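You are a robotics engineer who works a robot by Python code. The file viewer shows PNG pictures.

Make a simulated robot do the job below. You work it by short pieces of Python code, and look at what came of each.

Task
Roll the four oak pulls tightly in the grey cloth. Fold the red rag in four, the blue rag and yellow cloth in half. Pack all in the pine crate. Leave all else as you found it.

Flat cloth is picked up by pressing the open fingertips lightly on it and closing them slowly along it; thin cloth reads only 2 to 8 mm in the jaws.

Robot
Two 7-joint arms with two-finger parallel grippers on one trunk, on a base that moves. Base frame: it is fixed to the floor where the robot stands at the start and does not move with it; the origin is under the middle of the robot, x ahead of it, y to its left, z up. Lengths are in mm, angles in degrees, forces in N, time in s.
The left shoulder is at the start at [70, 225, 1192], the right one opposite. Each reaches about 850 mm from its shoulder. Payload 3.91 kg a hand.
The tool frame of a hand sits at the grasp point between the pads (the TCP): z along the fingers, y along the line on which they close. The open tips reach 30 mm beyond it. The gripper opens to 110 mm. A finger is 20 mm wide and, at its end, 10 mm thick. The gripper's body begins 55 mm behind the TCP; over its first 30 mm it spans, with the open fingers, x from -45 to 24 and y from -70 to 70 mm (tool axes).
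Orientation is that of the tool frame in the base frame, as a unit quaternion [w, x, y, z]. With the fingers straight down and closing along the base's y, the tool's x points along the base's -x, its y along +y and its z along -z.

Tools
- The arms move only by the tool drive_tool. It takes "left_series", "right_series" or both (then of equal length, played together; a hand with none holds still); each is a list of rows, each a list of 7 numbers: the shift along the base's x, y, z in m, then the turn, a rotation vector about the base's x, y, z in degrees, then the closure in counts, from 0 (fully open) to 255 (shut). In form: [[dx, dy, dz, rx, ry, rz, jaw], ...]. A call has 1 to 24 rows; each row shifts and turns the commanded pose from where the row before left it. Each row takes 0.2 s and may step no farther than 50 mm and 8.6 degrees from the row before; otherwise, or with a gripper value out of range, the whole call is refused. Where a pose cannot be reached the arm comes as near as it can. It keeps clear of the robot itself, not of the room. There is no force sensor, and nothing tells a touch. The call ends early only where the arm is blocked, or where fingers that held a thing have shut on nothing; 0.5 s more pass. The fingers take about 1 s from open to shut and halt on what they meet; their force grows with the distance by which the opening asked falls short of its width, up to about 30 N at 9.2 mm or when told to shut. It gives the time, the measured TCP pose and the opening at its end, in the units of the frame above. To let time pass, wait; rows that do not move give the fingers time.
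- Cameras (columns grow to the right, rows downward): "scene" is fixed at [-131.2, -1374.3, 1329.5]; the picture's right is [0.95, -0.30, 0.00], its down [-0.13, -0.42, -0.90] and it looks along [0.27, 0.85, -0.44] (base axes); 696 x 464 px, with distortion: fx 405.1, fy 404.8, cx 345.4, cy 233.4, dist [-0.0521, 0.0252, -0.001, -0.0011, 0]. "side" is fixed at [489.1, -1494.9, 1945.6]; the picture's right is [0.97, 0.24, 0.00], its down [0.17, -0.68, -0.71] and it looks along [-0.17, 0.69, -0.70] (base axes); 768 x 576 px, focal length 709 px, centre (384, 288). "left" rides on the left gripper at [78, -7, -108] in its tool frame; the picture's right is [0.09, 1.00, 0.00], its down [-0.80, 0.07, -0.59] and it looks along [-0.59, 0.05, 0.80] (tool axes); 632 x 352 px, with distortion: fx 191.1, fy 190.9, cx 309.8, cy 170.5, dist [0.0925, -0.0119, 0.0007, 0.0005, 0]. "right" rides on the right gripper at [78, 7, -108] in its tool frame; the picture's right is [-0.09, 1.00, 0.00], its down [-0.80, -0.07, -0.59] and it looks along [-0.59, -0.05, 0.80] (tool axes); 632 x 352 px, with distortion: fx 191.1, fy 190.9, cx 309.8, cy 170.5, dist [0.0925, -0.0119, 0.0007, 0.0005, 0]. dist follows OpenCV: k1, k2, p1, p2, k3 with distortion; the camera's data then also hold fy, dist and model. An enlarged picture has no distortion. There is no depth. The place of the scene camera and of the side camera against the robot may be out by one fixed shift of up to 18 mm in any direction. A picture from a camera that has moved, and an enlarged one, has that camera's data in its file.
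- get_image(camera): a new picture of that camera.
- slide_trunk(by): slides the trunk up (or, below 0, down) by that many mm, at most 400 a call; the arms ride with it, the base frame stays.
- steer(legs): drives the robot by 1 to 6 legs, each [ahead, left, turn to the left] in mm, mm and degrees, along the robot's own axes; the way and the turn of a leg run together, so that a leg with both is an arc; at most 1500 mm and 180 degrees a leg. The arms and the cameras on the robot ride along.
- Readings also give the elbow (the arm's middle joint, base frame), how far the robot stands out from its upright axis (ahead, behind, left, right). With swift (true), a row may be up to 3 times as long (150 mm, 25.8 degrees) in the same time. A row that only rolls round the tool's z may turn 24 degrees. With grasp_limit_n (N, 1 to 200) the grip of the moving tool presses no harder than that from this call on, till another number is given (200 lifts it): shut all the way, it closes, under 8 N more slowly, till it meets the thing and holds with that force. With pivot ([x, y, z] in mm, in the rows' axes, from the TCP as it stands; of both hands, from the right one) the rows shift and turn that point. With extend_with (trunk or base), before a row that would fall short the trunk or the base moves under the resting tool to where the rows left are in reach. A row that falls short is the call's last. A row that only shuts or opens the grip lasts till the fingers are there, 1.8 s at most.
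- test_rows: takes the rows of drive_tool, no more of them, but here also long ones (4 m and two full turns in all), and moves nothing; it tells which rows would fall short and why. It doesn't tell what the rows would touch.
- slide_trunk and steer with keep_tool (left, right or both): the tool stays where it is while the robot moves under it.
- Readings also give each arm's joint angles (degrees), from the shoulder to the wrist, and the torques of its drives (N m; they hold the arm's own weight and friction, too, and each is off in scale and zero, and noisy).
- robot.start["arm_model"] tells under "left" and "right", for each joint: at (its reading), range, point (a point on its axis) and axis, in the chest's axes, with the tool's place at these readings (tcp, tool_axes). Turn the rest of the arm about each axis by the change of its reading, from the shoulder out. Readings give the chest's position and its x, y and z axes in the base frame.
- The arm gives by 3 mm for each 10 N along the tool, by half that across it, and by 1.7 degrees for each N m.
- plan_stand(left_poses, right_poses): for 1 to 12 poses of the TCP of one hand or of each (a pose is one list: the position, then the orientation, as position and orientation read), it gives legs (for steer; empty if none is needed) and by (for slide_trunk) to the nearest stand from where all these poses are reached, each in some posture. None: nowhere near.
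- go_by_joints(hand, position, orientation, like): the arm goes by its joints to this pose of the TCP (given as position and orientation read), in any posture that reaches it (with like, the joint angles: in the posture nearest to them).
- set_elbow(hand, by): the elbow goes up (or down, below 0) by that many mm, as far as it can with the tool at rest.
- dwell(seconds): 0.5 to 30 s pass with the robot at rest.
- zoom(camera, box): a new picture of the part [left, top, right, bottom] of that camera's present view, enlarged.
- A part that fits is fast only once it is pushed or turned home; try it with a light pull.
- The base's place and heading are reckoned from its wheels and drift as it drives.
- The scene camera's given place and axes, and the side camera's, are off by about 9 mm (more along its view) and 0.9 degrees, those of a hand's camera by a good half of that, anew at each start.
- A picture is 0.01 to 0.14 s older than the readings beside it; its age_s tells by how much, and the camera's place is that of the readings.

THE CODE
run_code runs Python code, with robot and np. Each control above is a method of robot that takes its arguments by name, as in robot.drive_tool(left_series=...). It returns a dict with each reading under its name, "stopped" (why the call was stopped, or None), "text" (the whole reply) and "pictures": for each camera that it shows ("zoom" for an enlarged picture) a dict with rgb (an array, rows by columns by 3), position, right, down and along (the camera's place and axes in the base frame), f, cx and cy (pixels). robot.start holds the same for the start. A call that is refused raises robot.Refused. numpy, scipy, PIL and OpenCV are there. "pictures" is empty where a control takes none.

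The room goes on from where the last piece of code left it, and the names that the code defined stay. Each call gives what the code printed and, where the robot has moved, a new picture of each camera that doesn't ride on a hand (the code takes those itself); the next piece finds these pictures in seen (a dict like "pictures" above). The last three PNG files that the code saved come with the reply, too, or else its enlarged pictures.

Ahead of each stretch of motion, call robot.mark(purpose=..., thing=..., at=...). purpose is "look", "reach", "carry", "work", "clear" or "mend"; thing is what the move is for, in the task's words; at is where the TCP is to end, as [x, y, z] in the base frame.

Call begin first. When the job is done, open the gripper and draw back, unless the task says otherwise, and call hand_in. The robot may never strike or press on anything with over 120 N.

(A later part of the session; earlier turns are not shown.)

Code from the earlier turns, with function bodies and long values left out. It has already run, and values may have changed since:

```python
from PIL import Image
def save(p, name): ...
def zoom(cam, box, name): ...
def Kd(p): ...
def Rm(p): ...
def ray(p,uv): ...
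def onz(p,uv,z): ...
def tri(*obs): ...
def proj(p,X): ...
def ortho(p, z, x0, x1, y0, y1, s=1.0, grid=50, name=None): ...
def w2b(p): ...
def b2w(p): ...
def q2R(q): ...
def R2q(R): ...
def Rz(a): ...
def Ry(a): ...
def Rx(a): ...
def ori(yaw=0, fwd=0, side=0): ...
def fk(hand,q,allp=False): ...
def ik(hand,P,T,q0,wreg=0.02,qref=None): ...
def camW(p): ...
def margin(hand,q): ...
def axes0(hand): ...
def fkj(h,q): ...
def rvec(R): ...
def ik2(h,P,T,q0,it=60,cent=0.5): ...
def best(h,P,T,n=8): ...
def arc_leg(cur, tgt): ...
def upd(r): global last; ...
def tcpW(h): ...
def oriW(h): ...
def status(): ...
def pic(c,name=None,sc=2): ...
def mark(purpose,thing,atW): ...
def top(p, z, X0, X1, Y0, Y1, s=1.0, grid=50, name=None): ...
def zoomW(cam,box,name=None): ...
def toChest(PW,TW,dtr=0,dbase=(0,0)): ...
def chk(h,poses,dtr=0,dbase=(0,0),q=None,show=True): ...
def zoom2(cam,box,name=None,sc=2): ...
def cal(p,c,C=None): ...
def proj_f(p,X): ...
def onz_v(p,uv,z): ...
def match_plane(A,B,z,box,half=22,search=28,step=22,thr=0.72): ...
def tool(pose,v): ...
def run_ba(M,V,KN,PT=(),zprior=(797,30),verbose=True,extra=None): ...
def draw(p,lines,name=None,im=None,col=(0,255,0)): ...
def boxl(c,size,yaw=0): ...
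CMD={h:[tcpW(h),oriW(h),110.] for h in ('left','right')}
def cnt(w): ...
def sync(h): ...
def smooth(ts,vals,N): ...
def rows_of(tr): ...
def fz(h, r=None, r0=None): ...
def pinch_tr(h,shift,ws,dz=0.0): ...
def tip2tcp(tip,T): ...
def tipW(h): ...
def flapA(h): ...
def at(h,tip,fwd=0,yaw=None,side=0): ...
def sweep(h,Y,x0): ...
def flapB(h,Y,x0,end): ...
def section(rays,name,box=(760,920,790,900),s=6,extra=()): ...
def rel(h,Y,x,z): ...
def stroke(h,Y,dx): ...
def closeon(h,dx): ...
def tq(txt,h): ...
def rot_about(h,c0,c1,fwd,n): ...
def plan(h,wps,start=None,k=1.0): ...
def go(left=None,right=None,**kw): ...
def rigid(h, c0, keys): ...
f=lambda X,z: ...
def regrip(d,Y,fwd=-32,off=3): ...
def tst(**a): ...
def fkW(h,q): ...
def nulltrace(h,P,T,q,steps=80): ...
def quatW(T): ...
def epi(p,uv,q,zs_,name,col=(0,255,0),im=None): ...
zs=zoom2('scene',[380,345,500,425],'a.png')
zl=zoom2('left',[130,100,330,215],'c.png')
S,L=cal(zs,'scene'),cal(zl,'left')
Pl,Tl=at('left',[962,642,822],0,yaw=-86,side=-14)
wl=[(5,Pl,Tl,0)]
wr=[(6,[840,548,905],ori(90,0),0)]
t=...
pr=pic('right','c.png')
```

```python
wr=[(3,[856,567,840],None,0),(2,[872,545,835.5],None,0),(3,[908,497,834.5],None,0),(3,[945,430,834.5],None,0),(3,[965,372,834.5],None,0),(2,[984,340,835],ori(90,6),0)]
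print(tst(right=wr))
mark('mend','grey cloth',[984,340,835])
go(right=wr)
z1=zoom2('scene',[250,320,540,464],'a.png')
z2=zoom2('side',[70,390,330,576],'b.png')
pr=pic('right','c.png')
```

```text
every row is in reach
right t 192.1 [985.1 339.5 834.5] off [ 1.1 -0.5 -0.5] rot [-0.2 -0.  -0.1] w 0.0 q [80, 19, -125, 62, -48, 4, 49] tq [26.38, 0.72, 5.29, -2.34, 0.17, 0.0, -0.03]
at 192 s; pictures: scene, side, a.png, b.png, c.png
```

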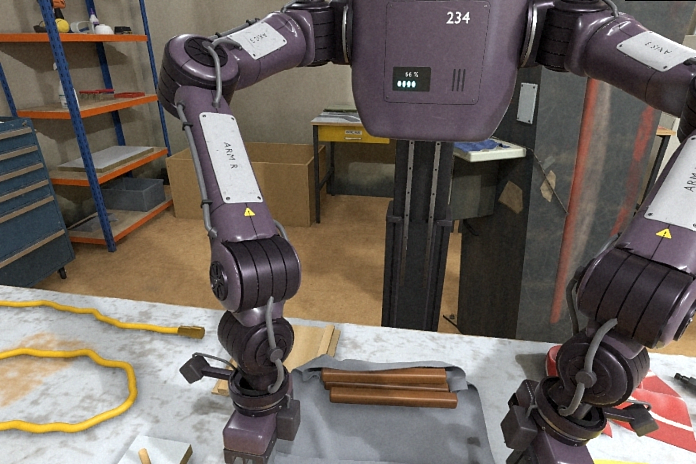

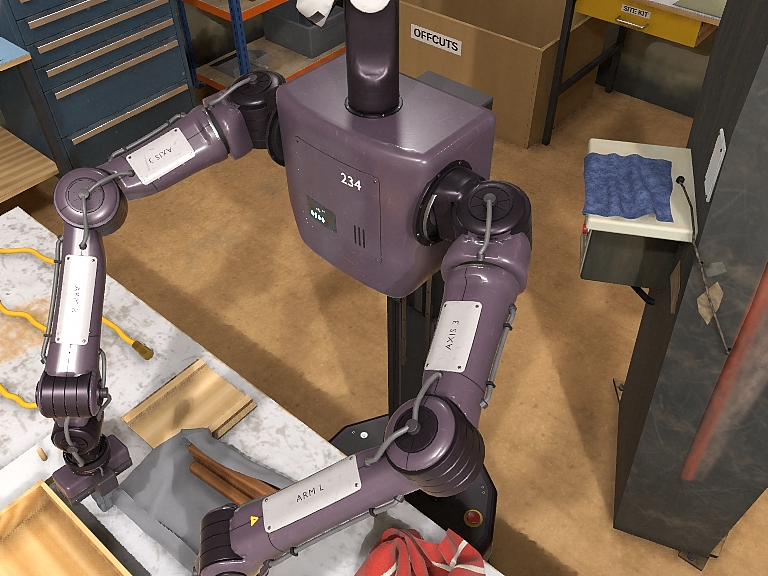

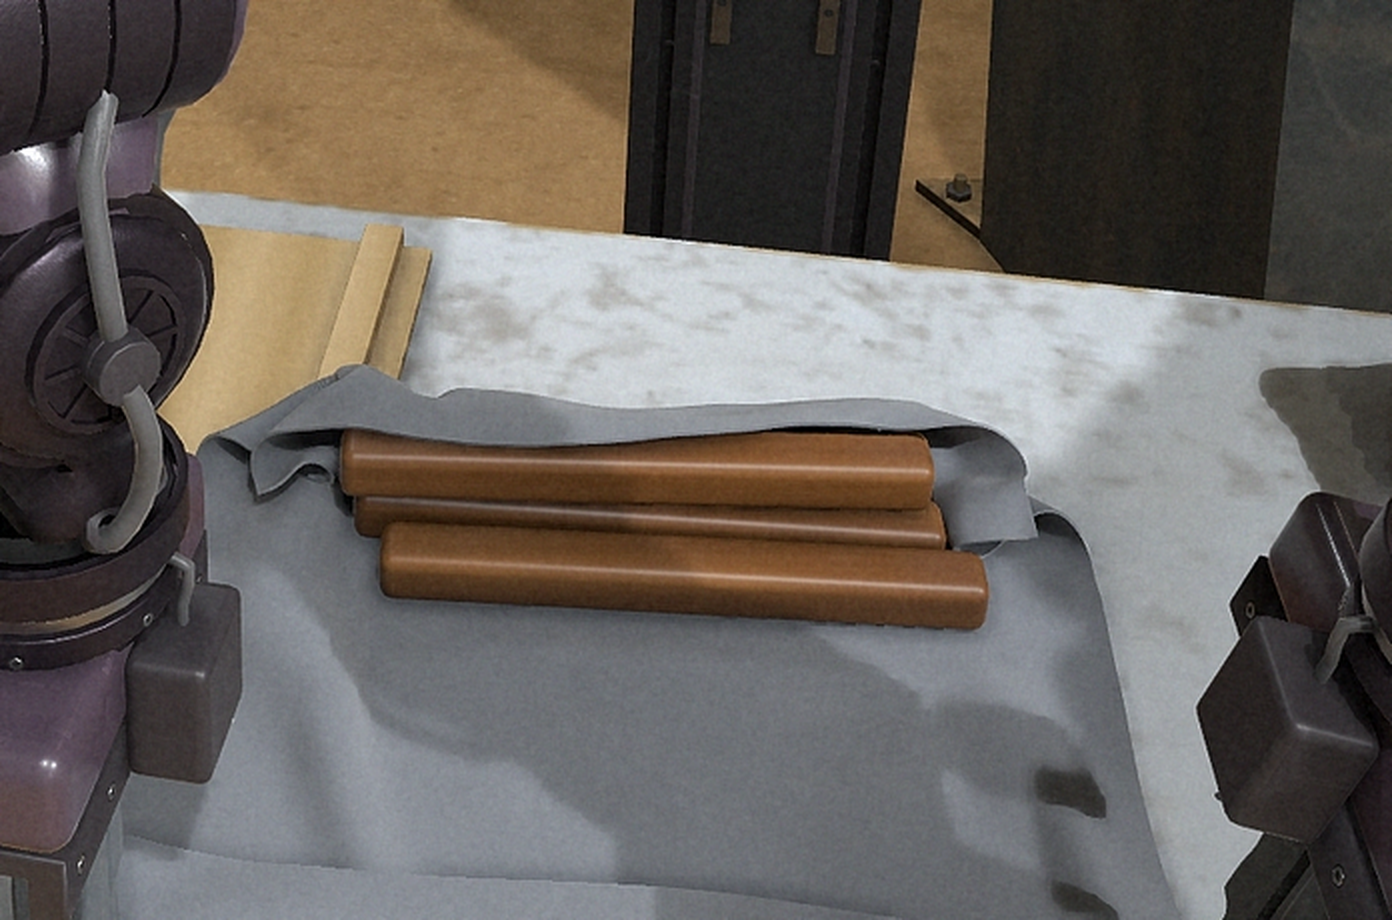

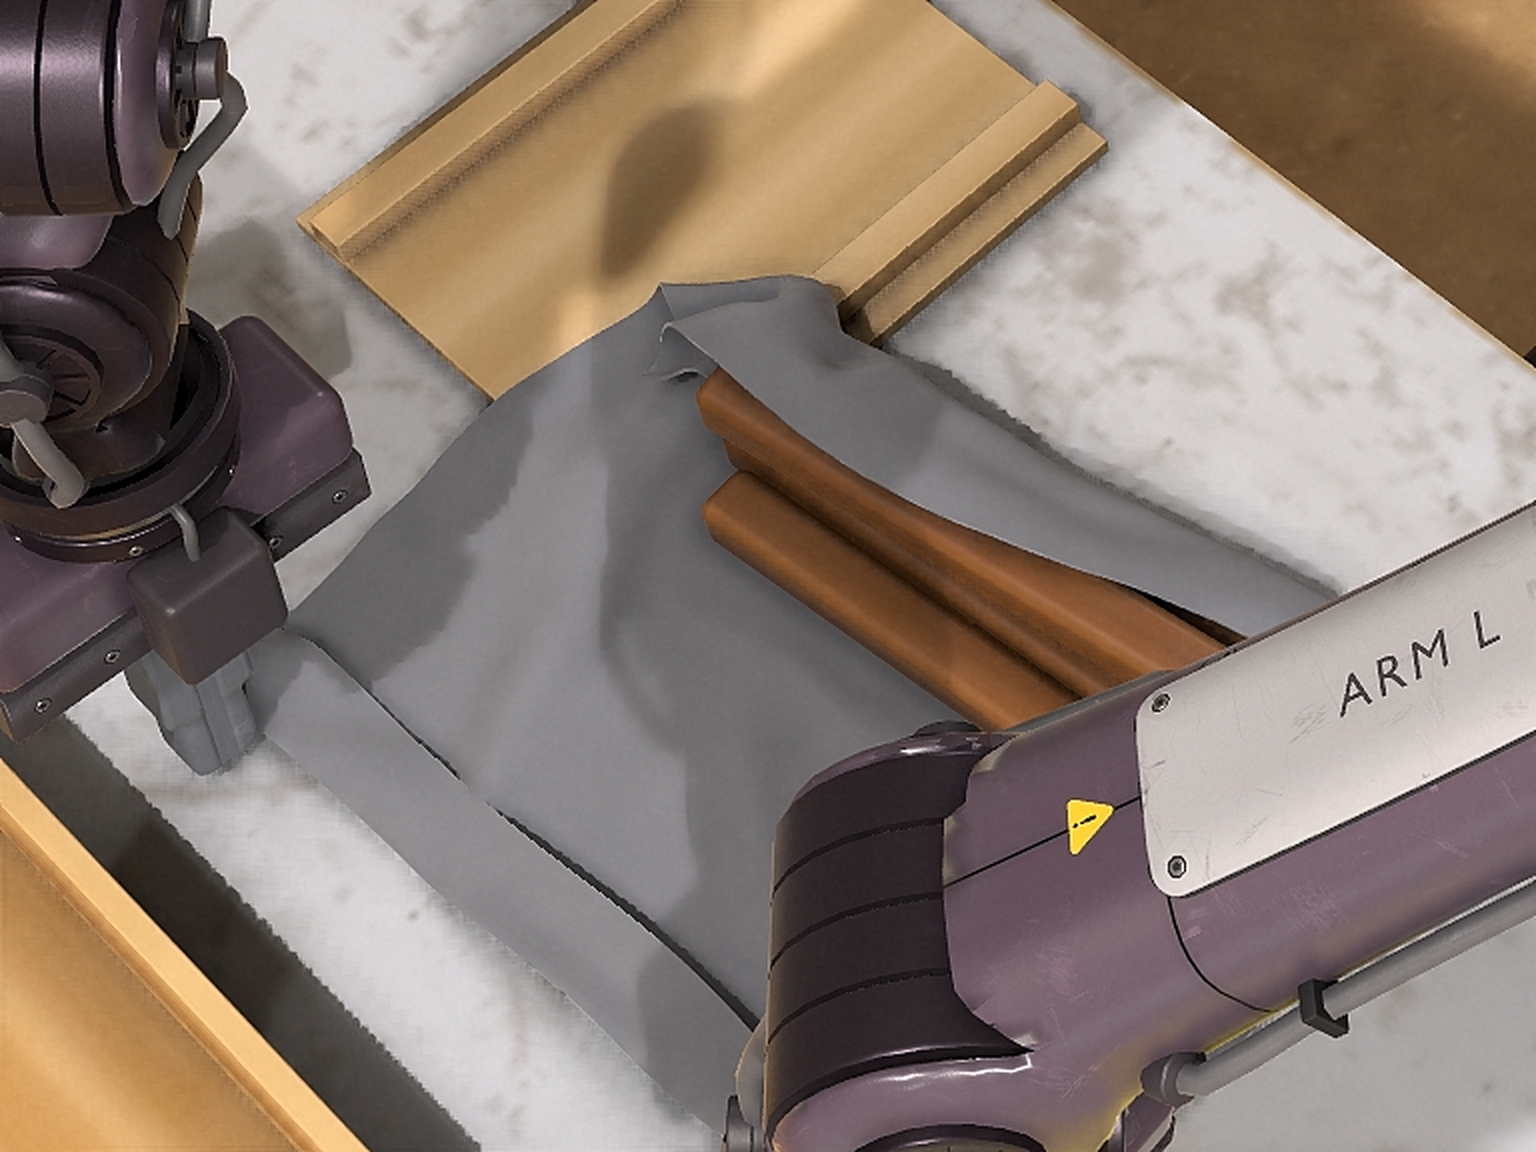

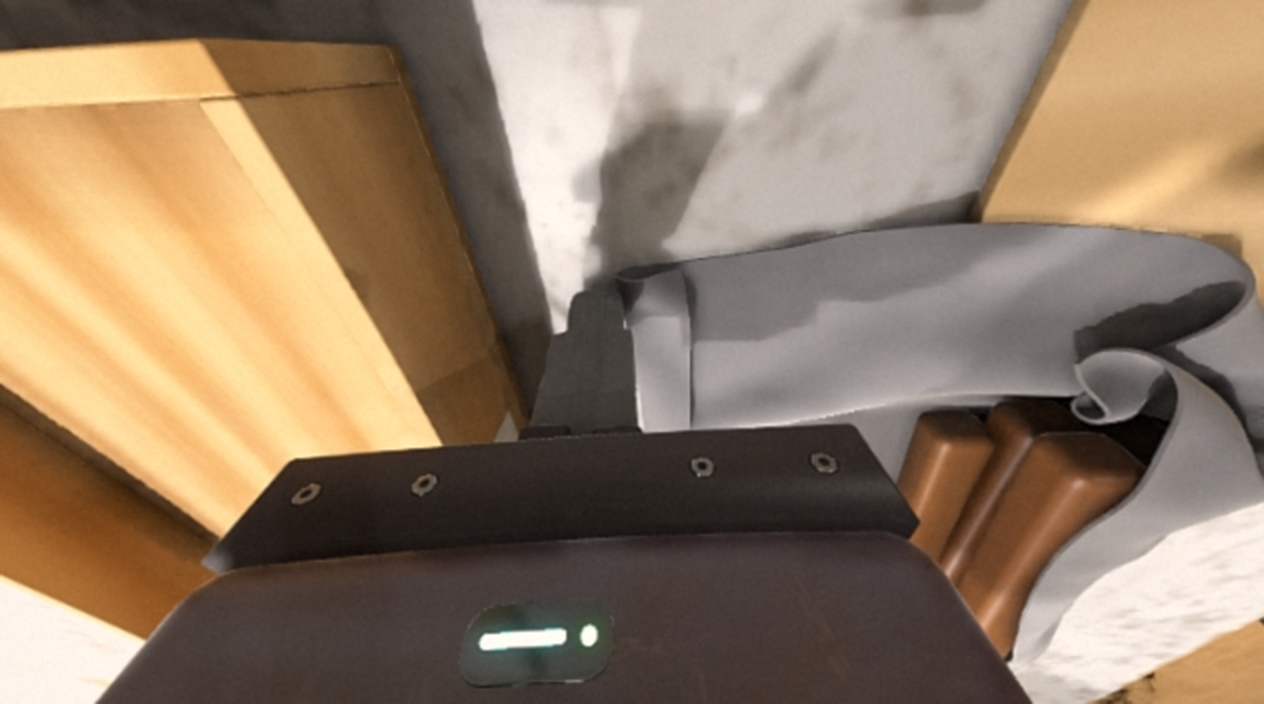

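```python
P0,T0,_=CMD['left']
wl=[(2,P0+[2,0,-6],None,22),(2,P0+[4,0,30],None,30),(5,[790,612,905],ori(-90,0),36)]
wr=[(3,[975,338,890],ori(90,0),10),(6,[815,345,905],ori(90,0),36)]
print(tst(left=wl,right=wr))
mark('mend','grey cloth',[790,612,905])
go(left=wl,right=wr)
zl=zoom2('left',[200,40,420,200],'a.png')
zr=zoom2('right',[190,40,410,200],'b.png')
z1=zoom2('scene',[270,335,510,464],'c.png')
z2=zoom2('side',[110,400,350,576])
```

```text
every row is in reach
left t 195.6 [789.7 611.  905.1] off [-0.3 -1.   0.1] rot [0.2 0.2 0.1] w 35.2 q [80, 30, -110, 107, -68, -16, 76] tq [14.86, 1.04, 8.71, 1.78, 0.01, -0.1, 0.03]
right t 195.6 [817.2 344.6 904.3] off [ 2.2 -0.4 -0.7] rot [-0.1 -0.1 -0.2] w 36.0 q [90, 38, -124, 107, -58, -9, 66] tq [19.45, -0.03, 6.59, 1.25, 0.05, 0.14, -0.04]
at 196 s; pictures: scene, side, a.png, b.png, c.png
```

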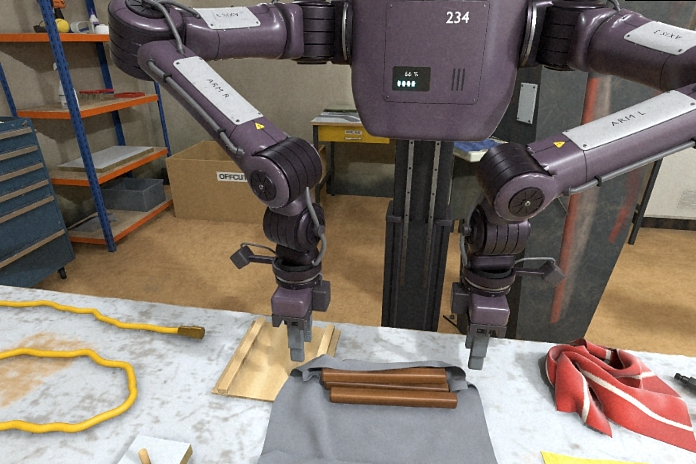

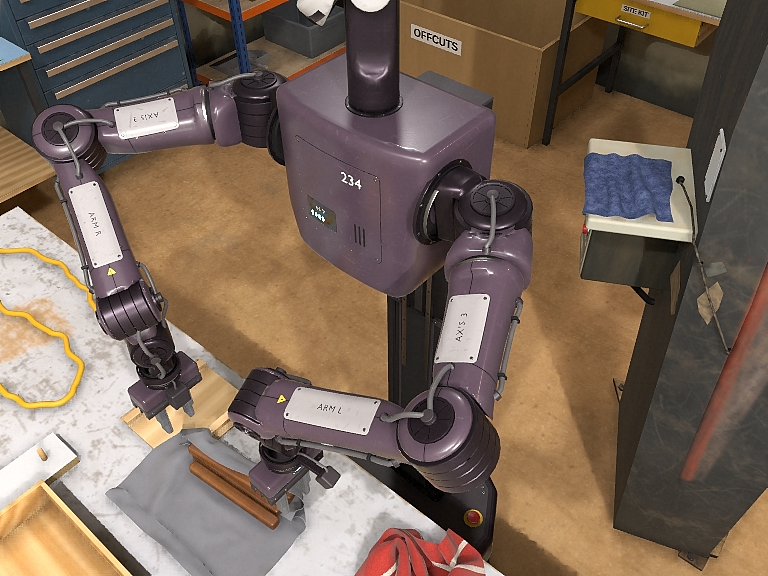

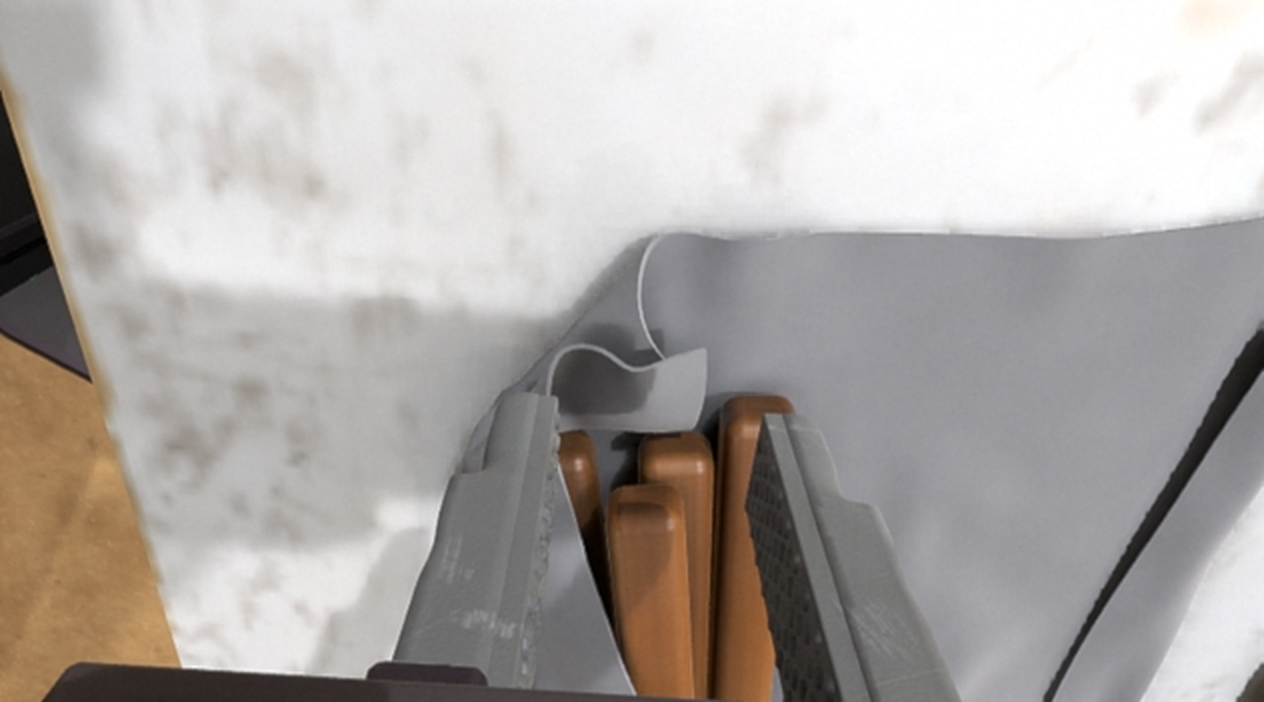

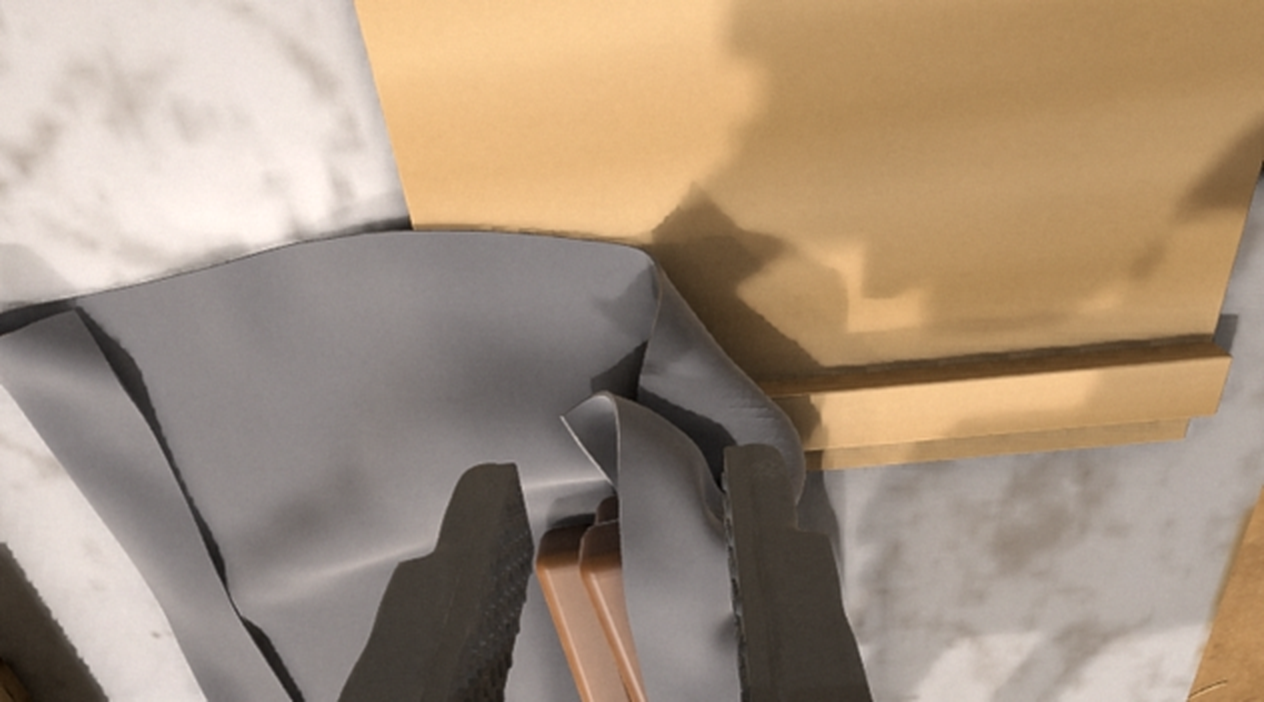

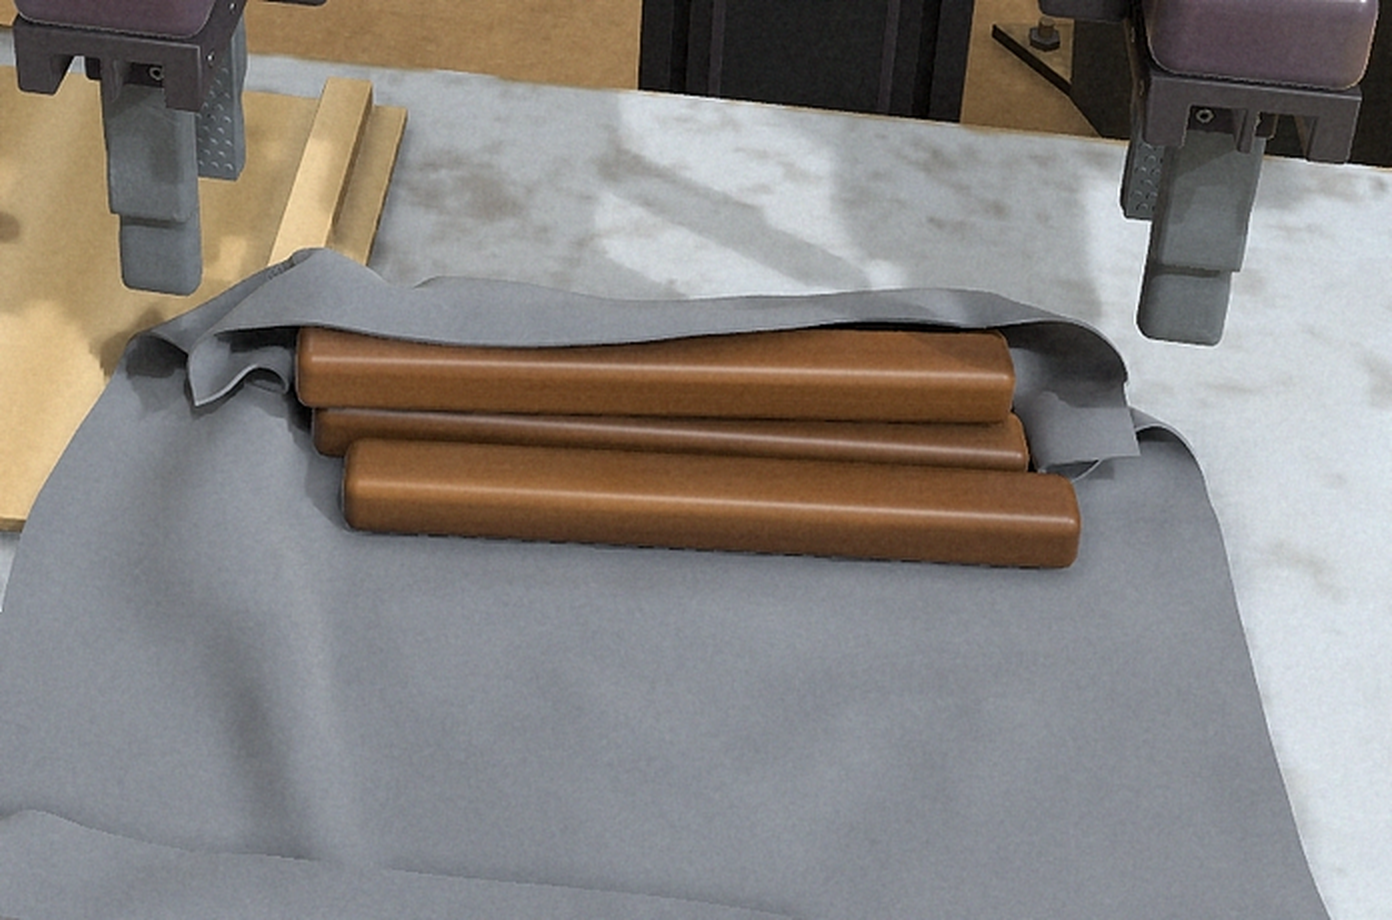

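```python
S,L,R_,D=cal(z1,'scene'),cal(zl,'left'),cal(zr,'right'),cal(z2,'side')
print('Lcorner',tri((S,(1139,455)),(L,(706,349))))
print('L edge dip',tri((S,(1127,392)),(L,(635,370))))
print('L edge bend',tri((S,(1118,352)),(L,(585,345))))
print('L edge wall',tri((S,(1060,325)),(L,(549,392))))
print('L fold end',tri((S,(1042,470)),(L,(695,428))))
print('Rcorner',tri((S,(196,405)),(R_,(561,416))))
print('R curl',tri((S,(190,358)),(R_,(605,394))))
print('R edge',tri((S,(225,330)),(R_,(619,440))))
a=top(D,802,660,1040,280,680,s=2.4,grid=25,name='a.png')
b=top(S,822,720,900,290,660,s=3,grid=25,name='b.png')
save(z2,'c.png')
```

```text
Lcorner (array([804.1813353 , 608.32728462, 819.77202626]), [0.14074578119757775, 0.14074578119760875])
L edge dip (array([787.97308368, 605.20777899, 826.77649556]), [0.4865078732282406, 0.48650787322819433])
L edge bend (array([774.52000911, 606.67173062, 825.75563868]), [2.7578040240114343, 2.7578040240113544])
L edge wall (array([765.91062924, 592.16925499, 823.89778275]), [4.002436806556105, 4.002436806555894])
L fold end (array([805.60920191, 583.16795473, 811.08093344]), [0.019605097096942185, 0.019605097096924408])
Rcorner (array([835.49982271, 350.15249543, 824.18938947]), [0.2804799421691137, 0.2804799421691853])
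R curl (array([823.4394376 , 344.42697182, 828.28139246]), [0.6217334928456897, 0.6217334928457354])
R edge (array([820.20395726, 353.20362299, 836.32139712]), [1.6829342849656972, 1.6829342849657654])
at 196 s; pictures: a.png, b.png, c.png
```

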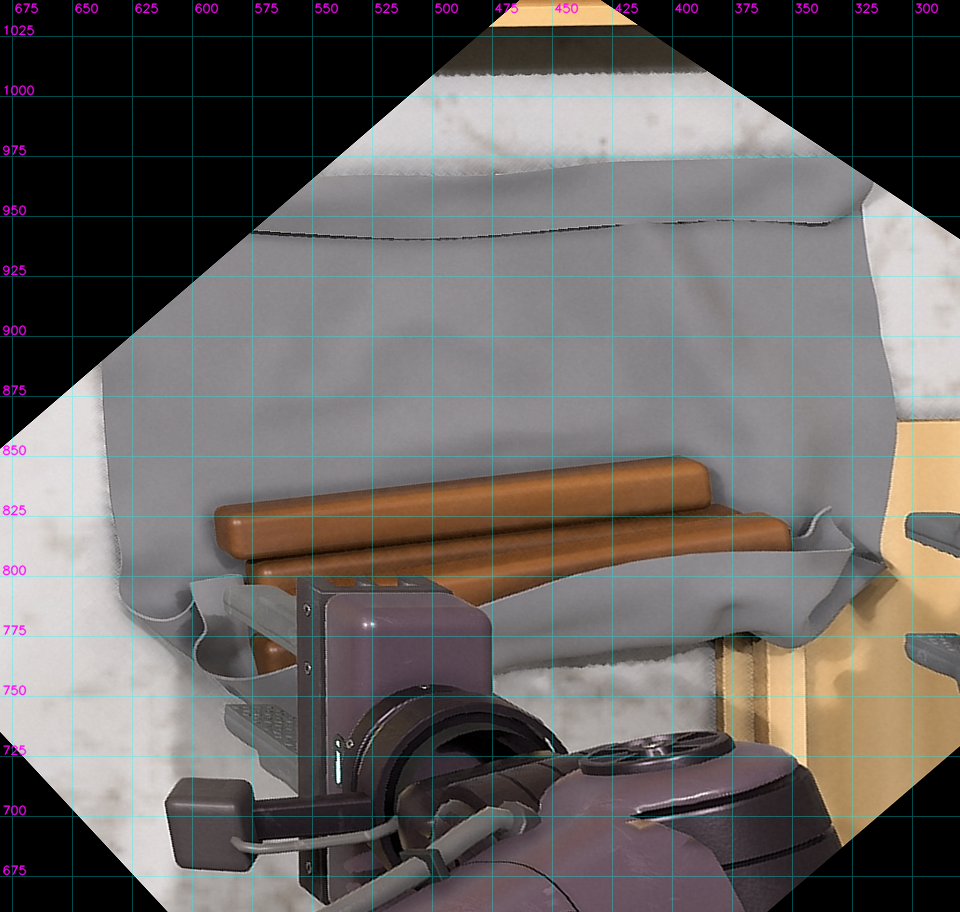

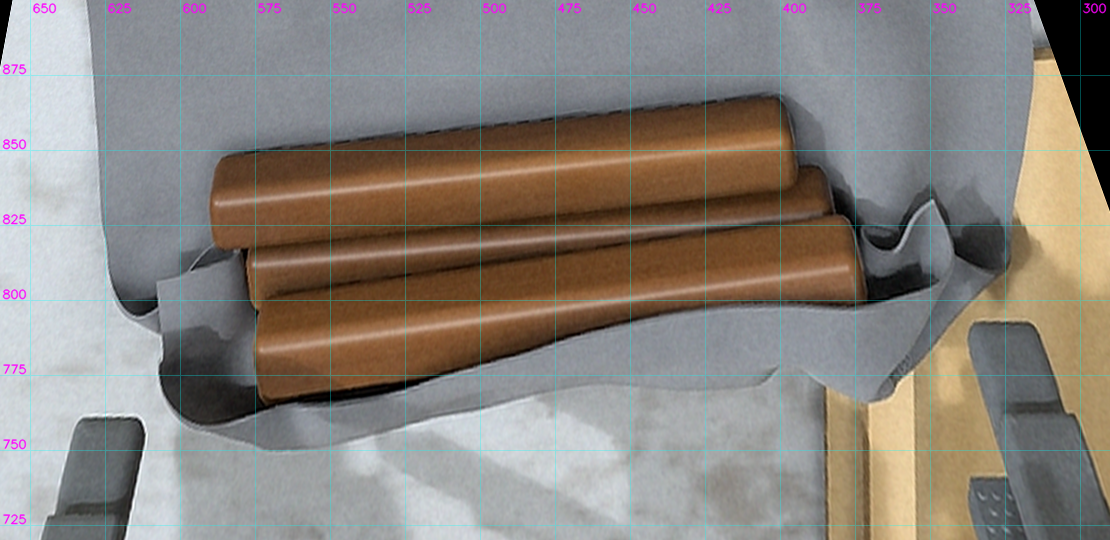

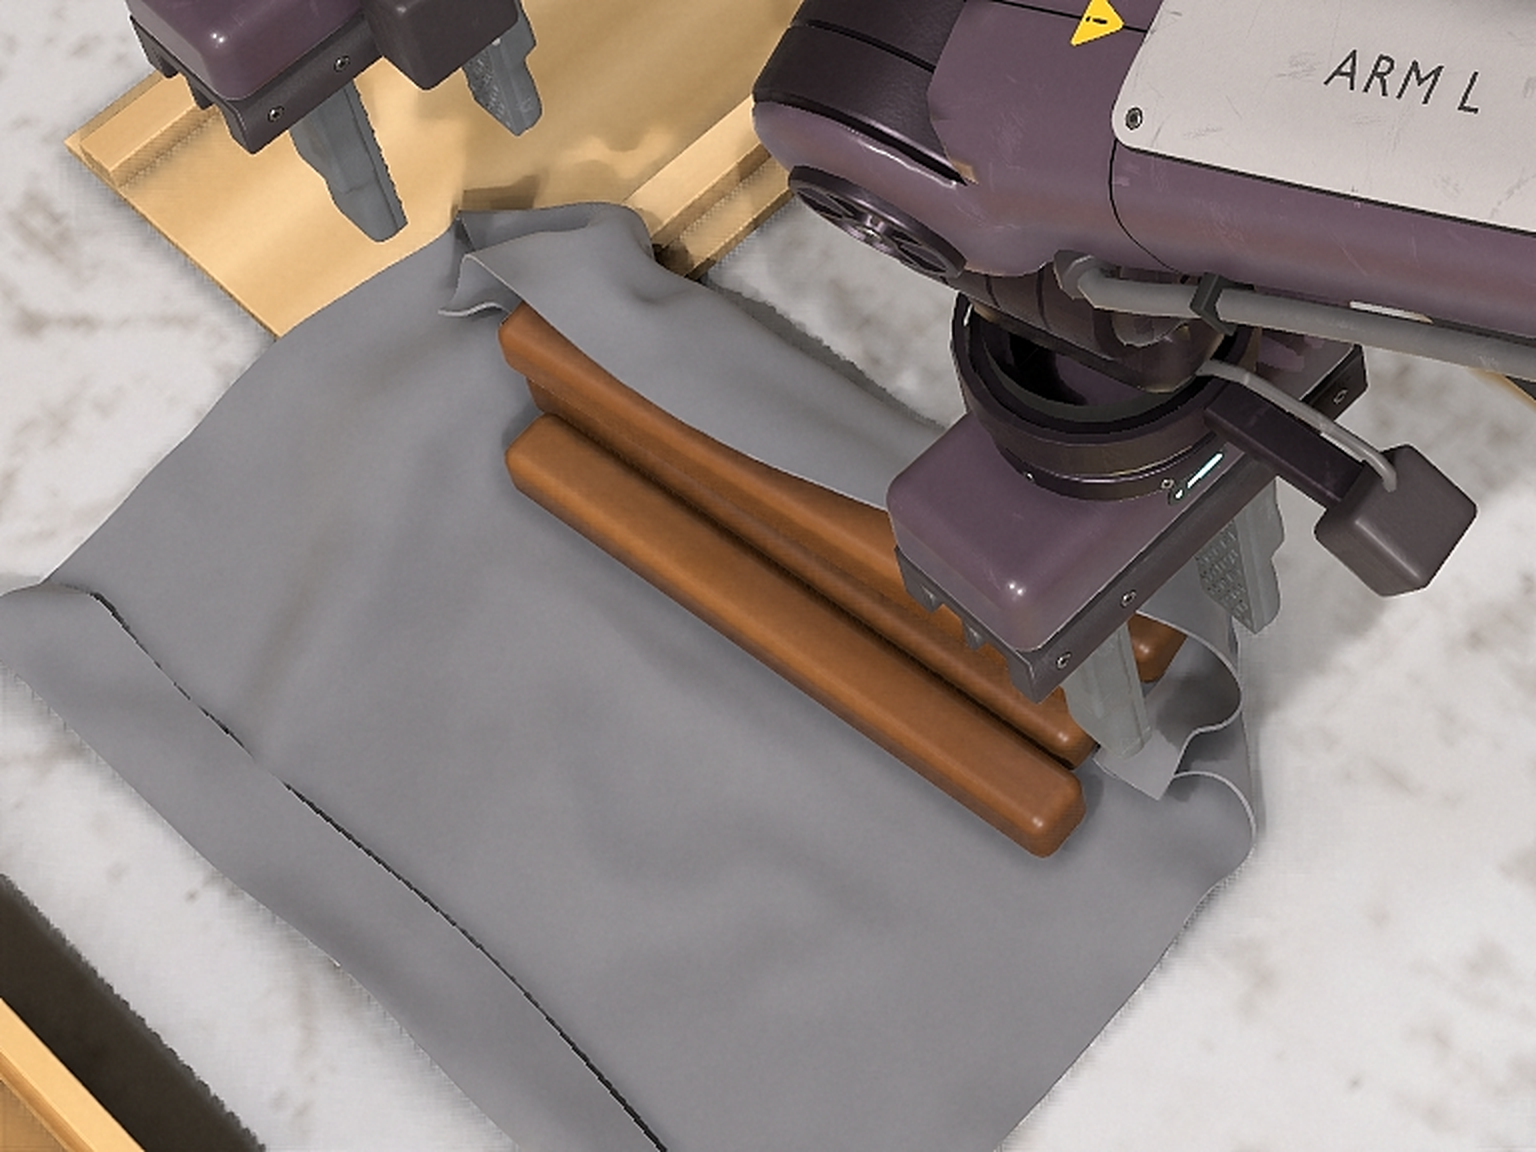

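```python
mark('mend','grey cloth',[768,595,844])
go(left=[(2,[769,597,875],None,26),(3,[768,595.5,844],None,26),(3,None,None,0),(2,None,None,0)],
   right=[(2,[810,358,880],None,26),(3,[810,360,853],None,26),(3,None,None,0),(2,None,None,0)],grasp_limit_n=200)
zl=zoom2('left',[200,40,420,200],'a.png')
zr=zoom2('right',[190,40,410,200],'b.png')
z1=zoom2('scene',[270,335,510,464],'c.png')
```

```text
left t 199.3 [768.4 595.3 844. ] off [ 0.4 -0.2  0. ] rot [0.3 0.1 0.2] w 2.0 q [72, 25, -114, 100, -62, -22, 74] tq [14.85, 0.92, 8.42, 1.72, -0.08, 0.0, 0.01]
right t 199.3 [811.9 359.3 853.1] off [ 1.9 -0.7  0.1] rot [-0.1  0.2 -0. ] w 2.4 q [84, 32, -126, 100, -52, -11, 65] tq [19.8, 0.68, 5.9, 1.87, -0.01, 0.08, -0.03]
at 199 s; pictures: scene, side, a.png, b.png, c.png
```

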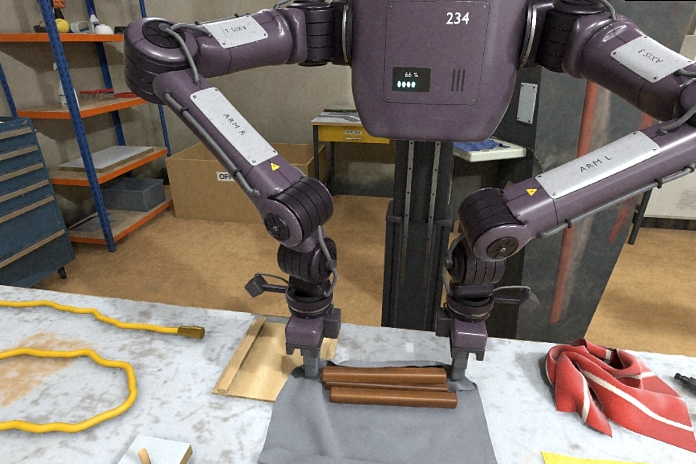

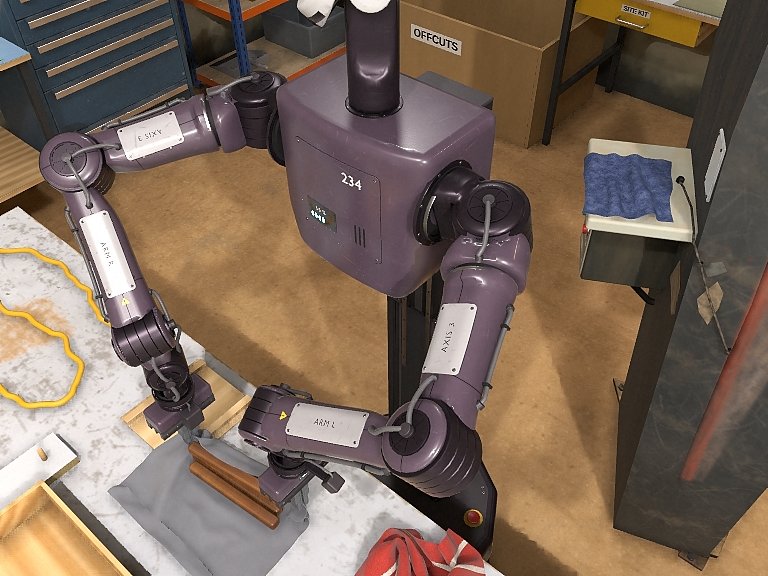

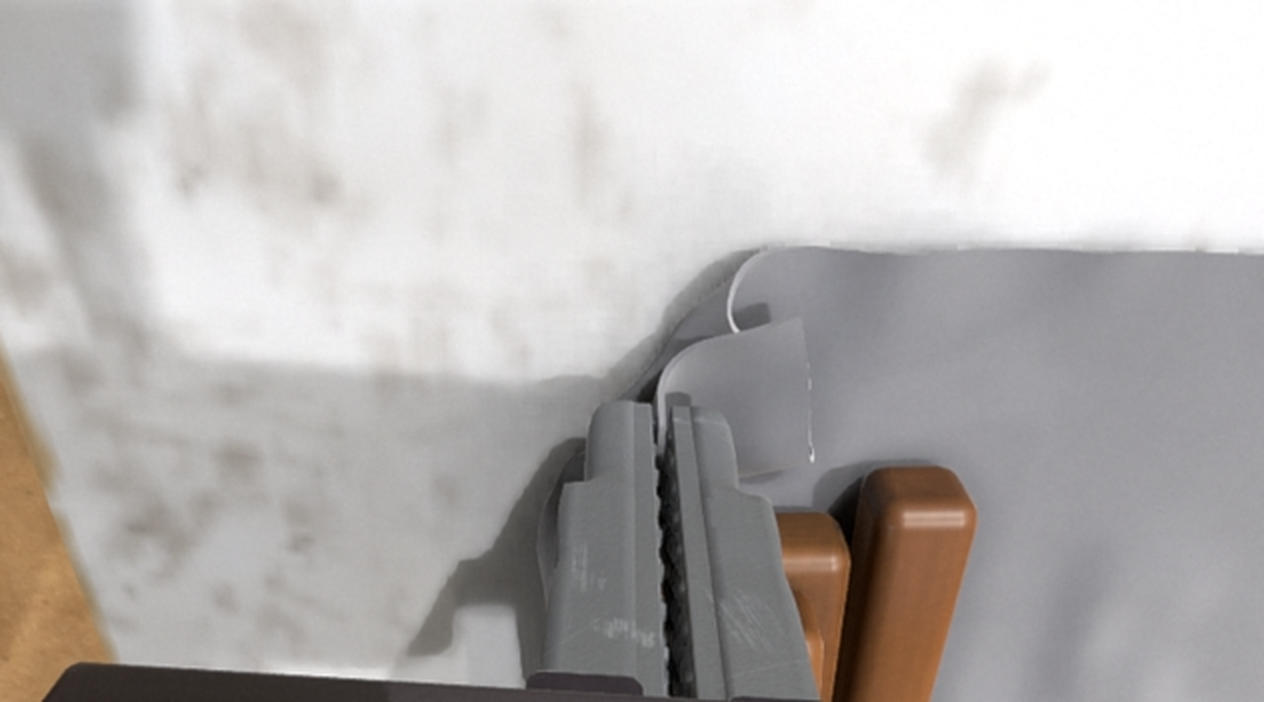

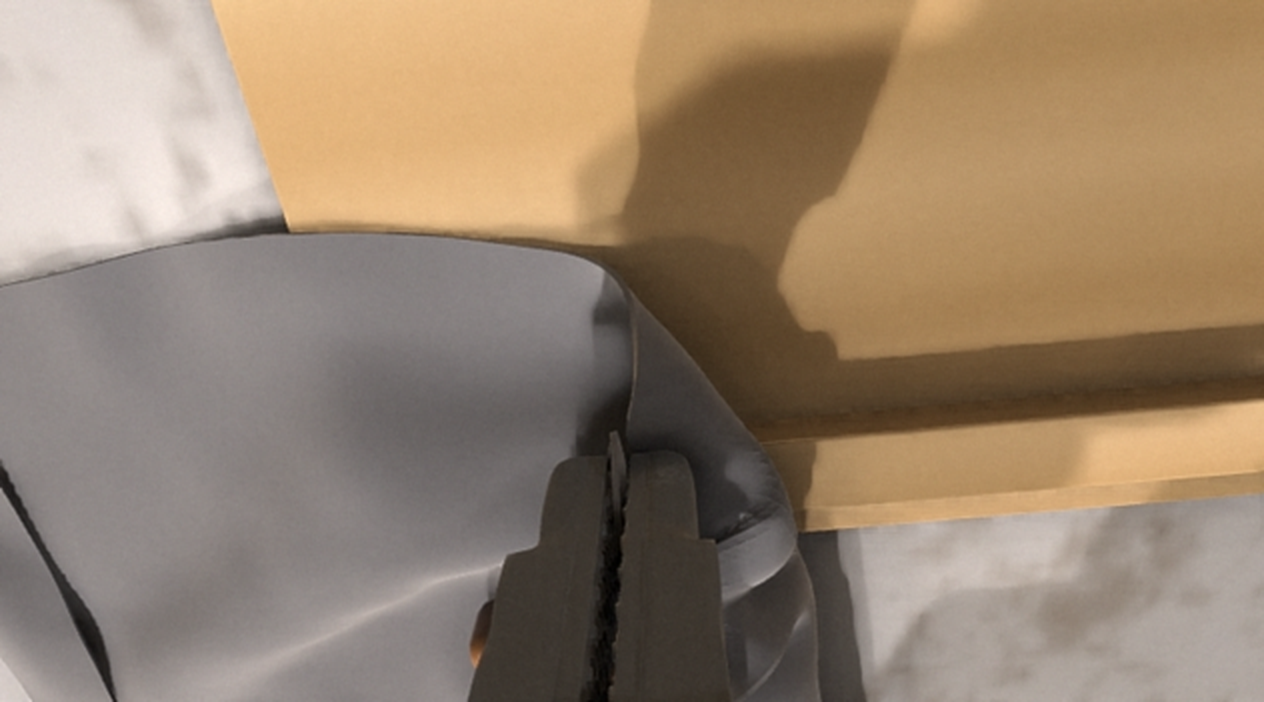

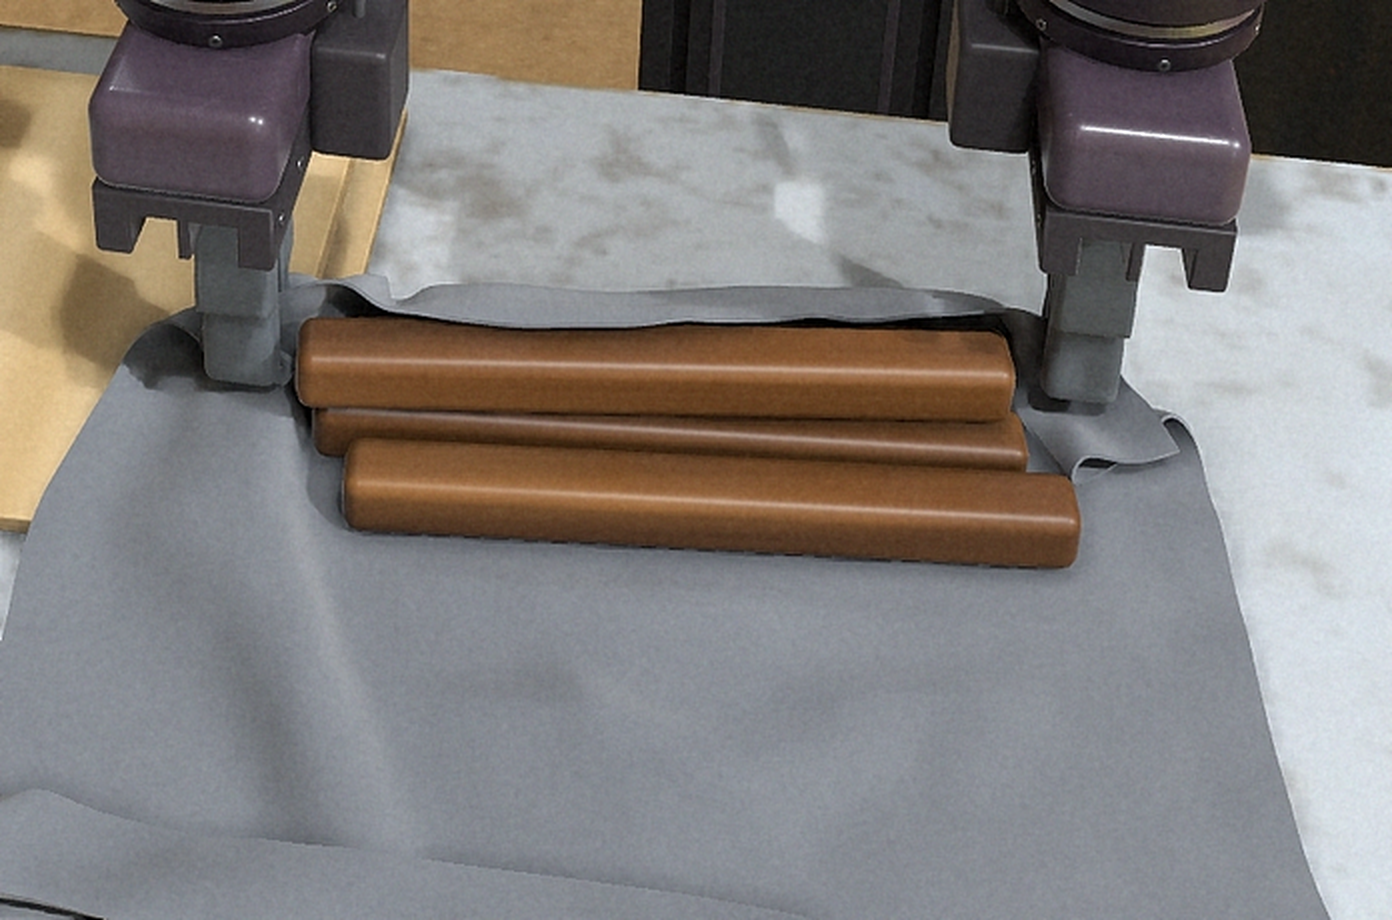

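```python
wl=[(2,[748,598,855],None,0),(3,[714,603,843],None,0),(5,[696,648,840],None,0)]
wr=[(2,[772,358,872],None,0),(3,[720,356,857],None,0),(5,[696,399,846],None,0)]
print(tst(left=wl,right=wr))
mark('mend','grey cloth',[696,648,840])
go(left=wl,right=wr)
z1=zoom2('scene',[270,310,540,464],'c.png')
z2=zoom2('side',[110,400,370,576])
a=top(cal(z2,'side'),802,640,1040,300,720,s=2.4,grid=25,name='a.png')
zl=pic('left');zr=pic('right')
Image.fromarray(np.vstack([zl['rgb'],zr['rgb']])).resize((1264,1408),Image.LANCZOS).save('b.png')
```

```text
every row is in reach
left t 201.9 [695.5 647.2 840.2] off [-0.5 -0.8  0.2] rot [0.3 0.1 0.2] w 2.0 q [70, 36, -120, 114, -57, -31, 74] tq [12.16, 0.82, 6.59, 3.75, -0.24, 0.0, 0.04]
right t 201.9 [697.8 398.6 845.9] off [ 1.8 -0.4 -0.1] rot [-0.1  0.2 -0. ] w 2.4 q [75, 31, -123, 114, -56, -28, 78] tq [16.73, 0.86, 5.53, 5.5, -0.1, -0.03, 0.01]
at 202 s; pictures: scene, side, c.png, a.png, b.png
```

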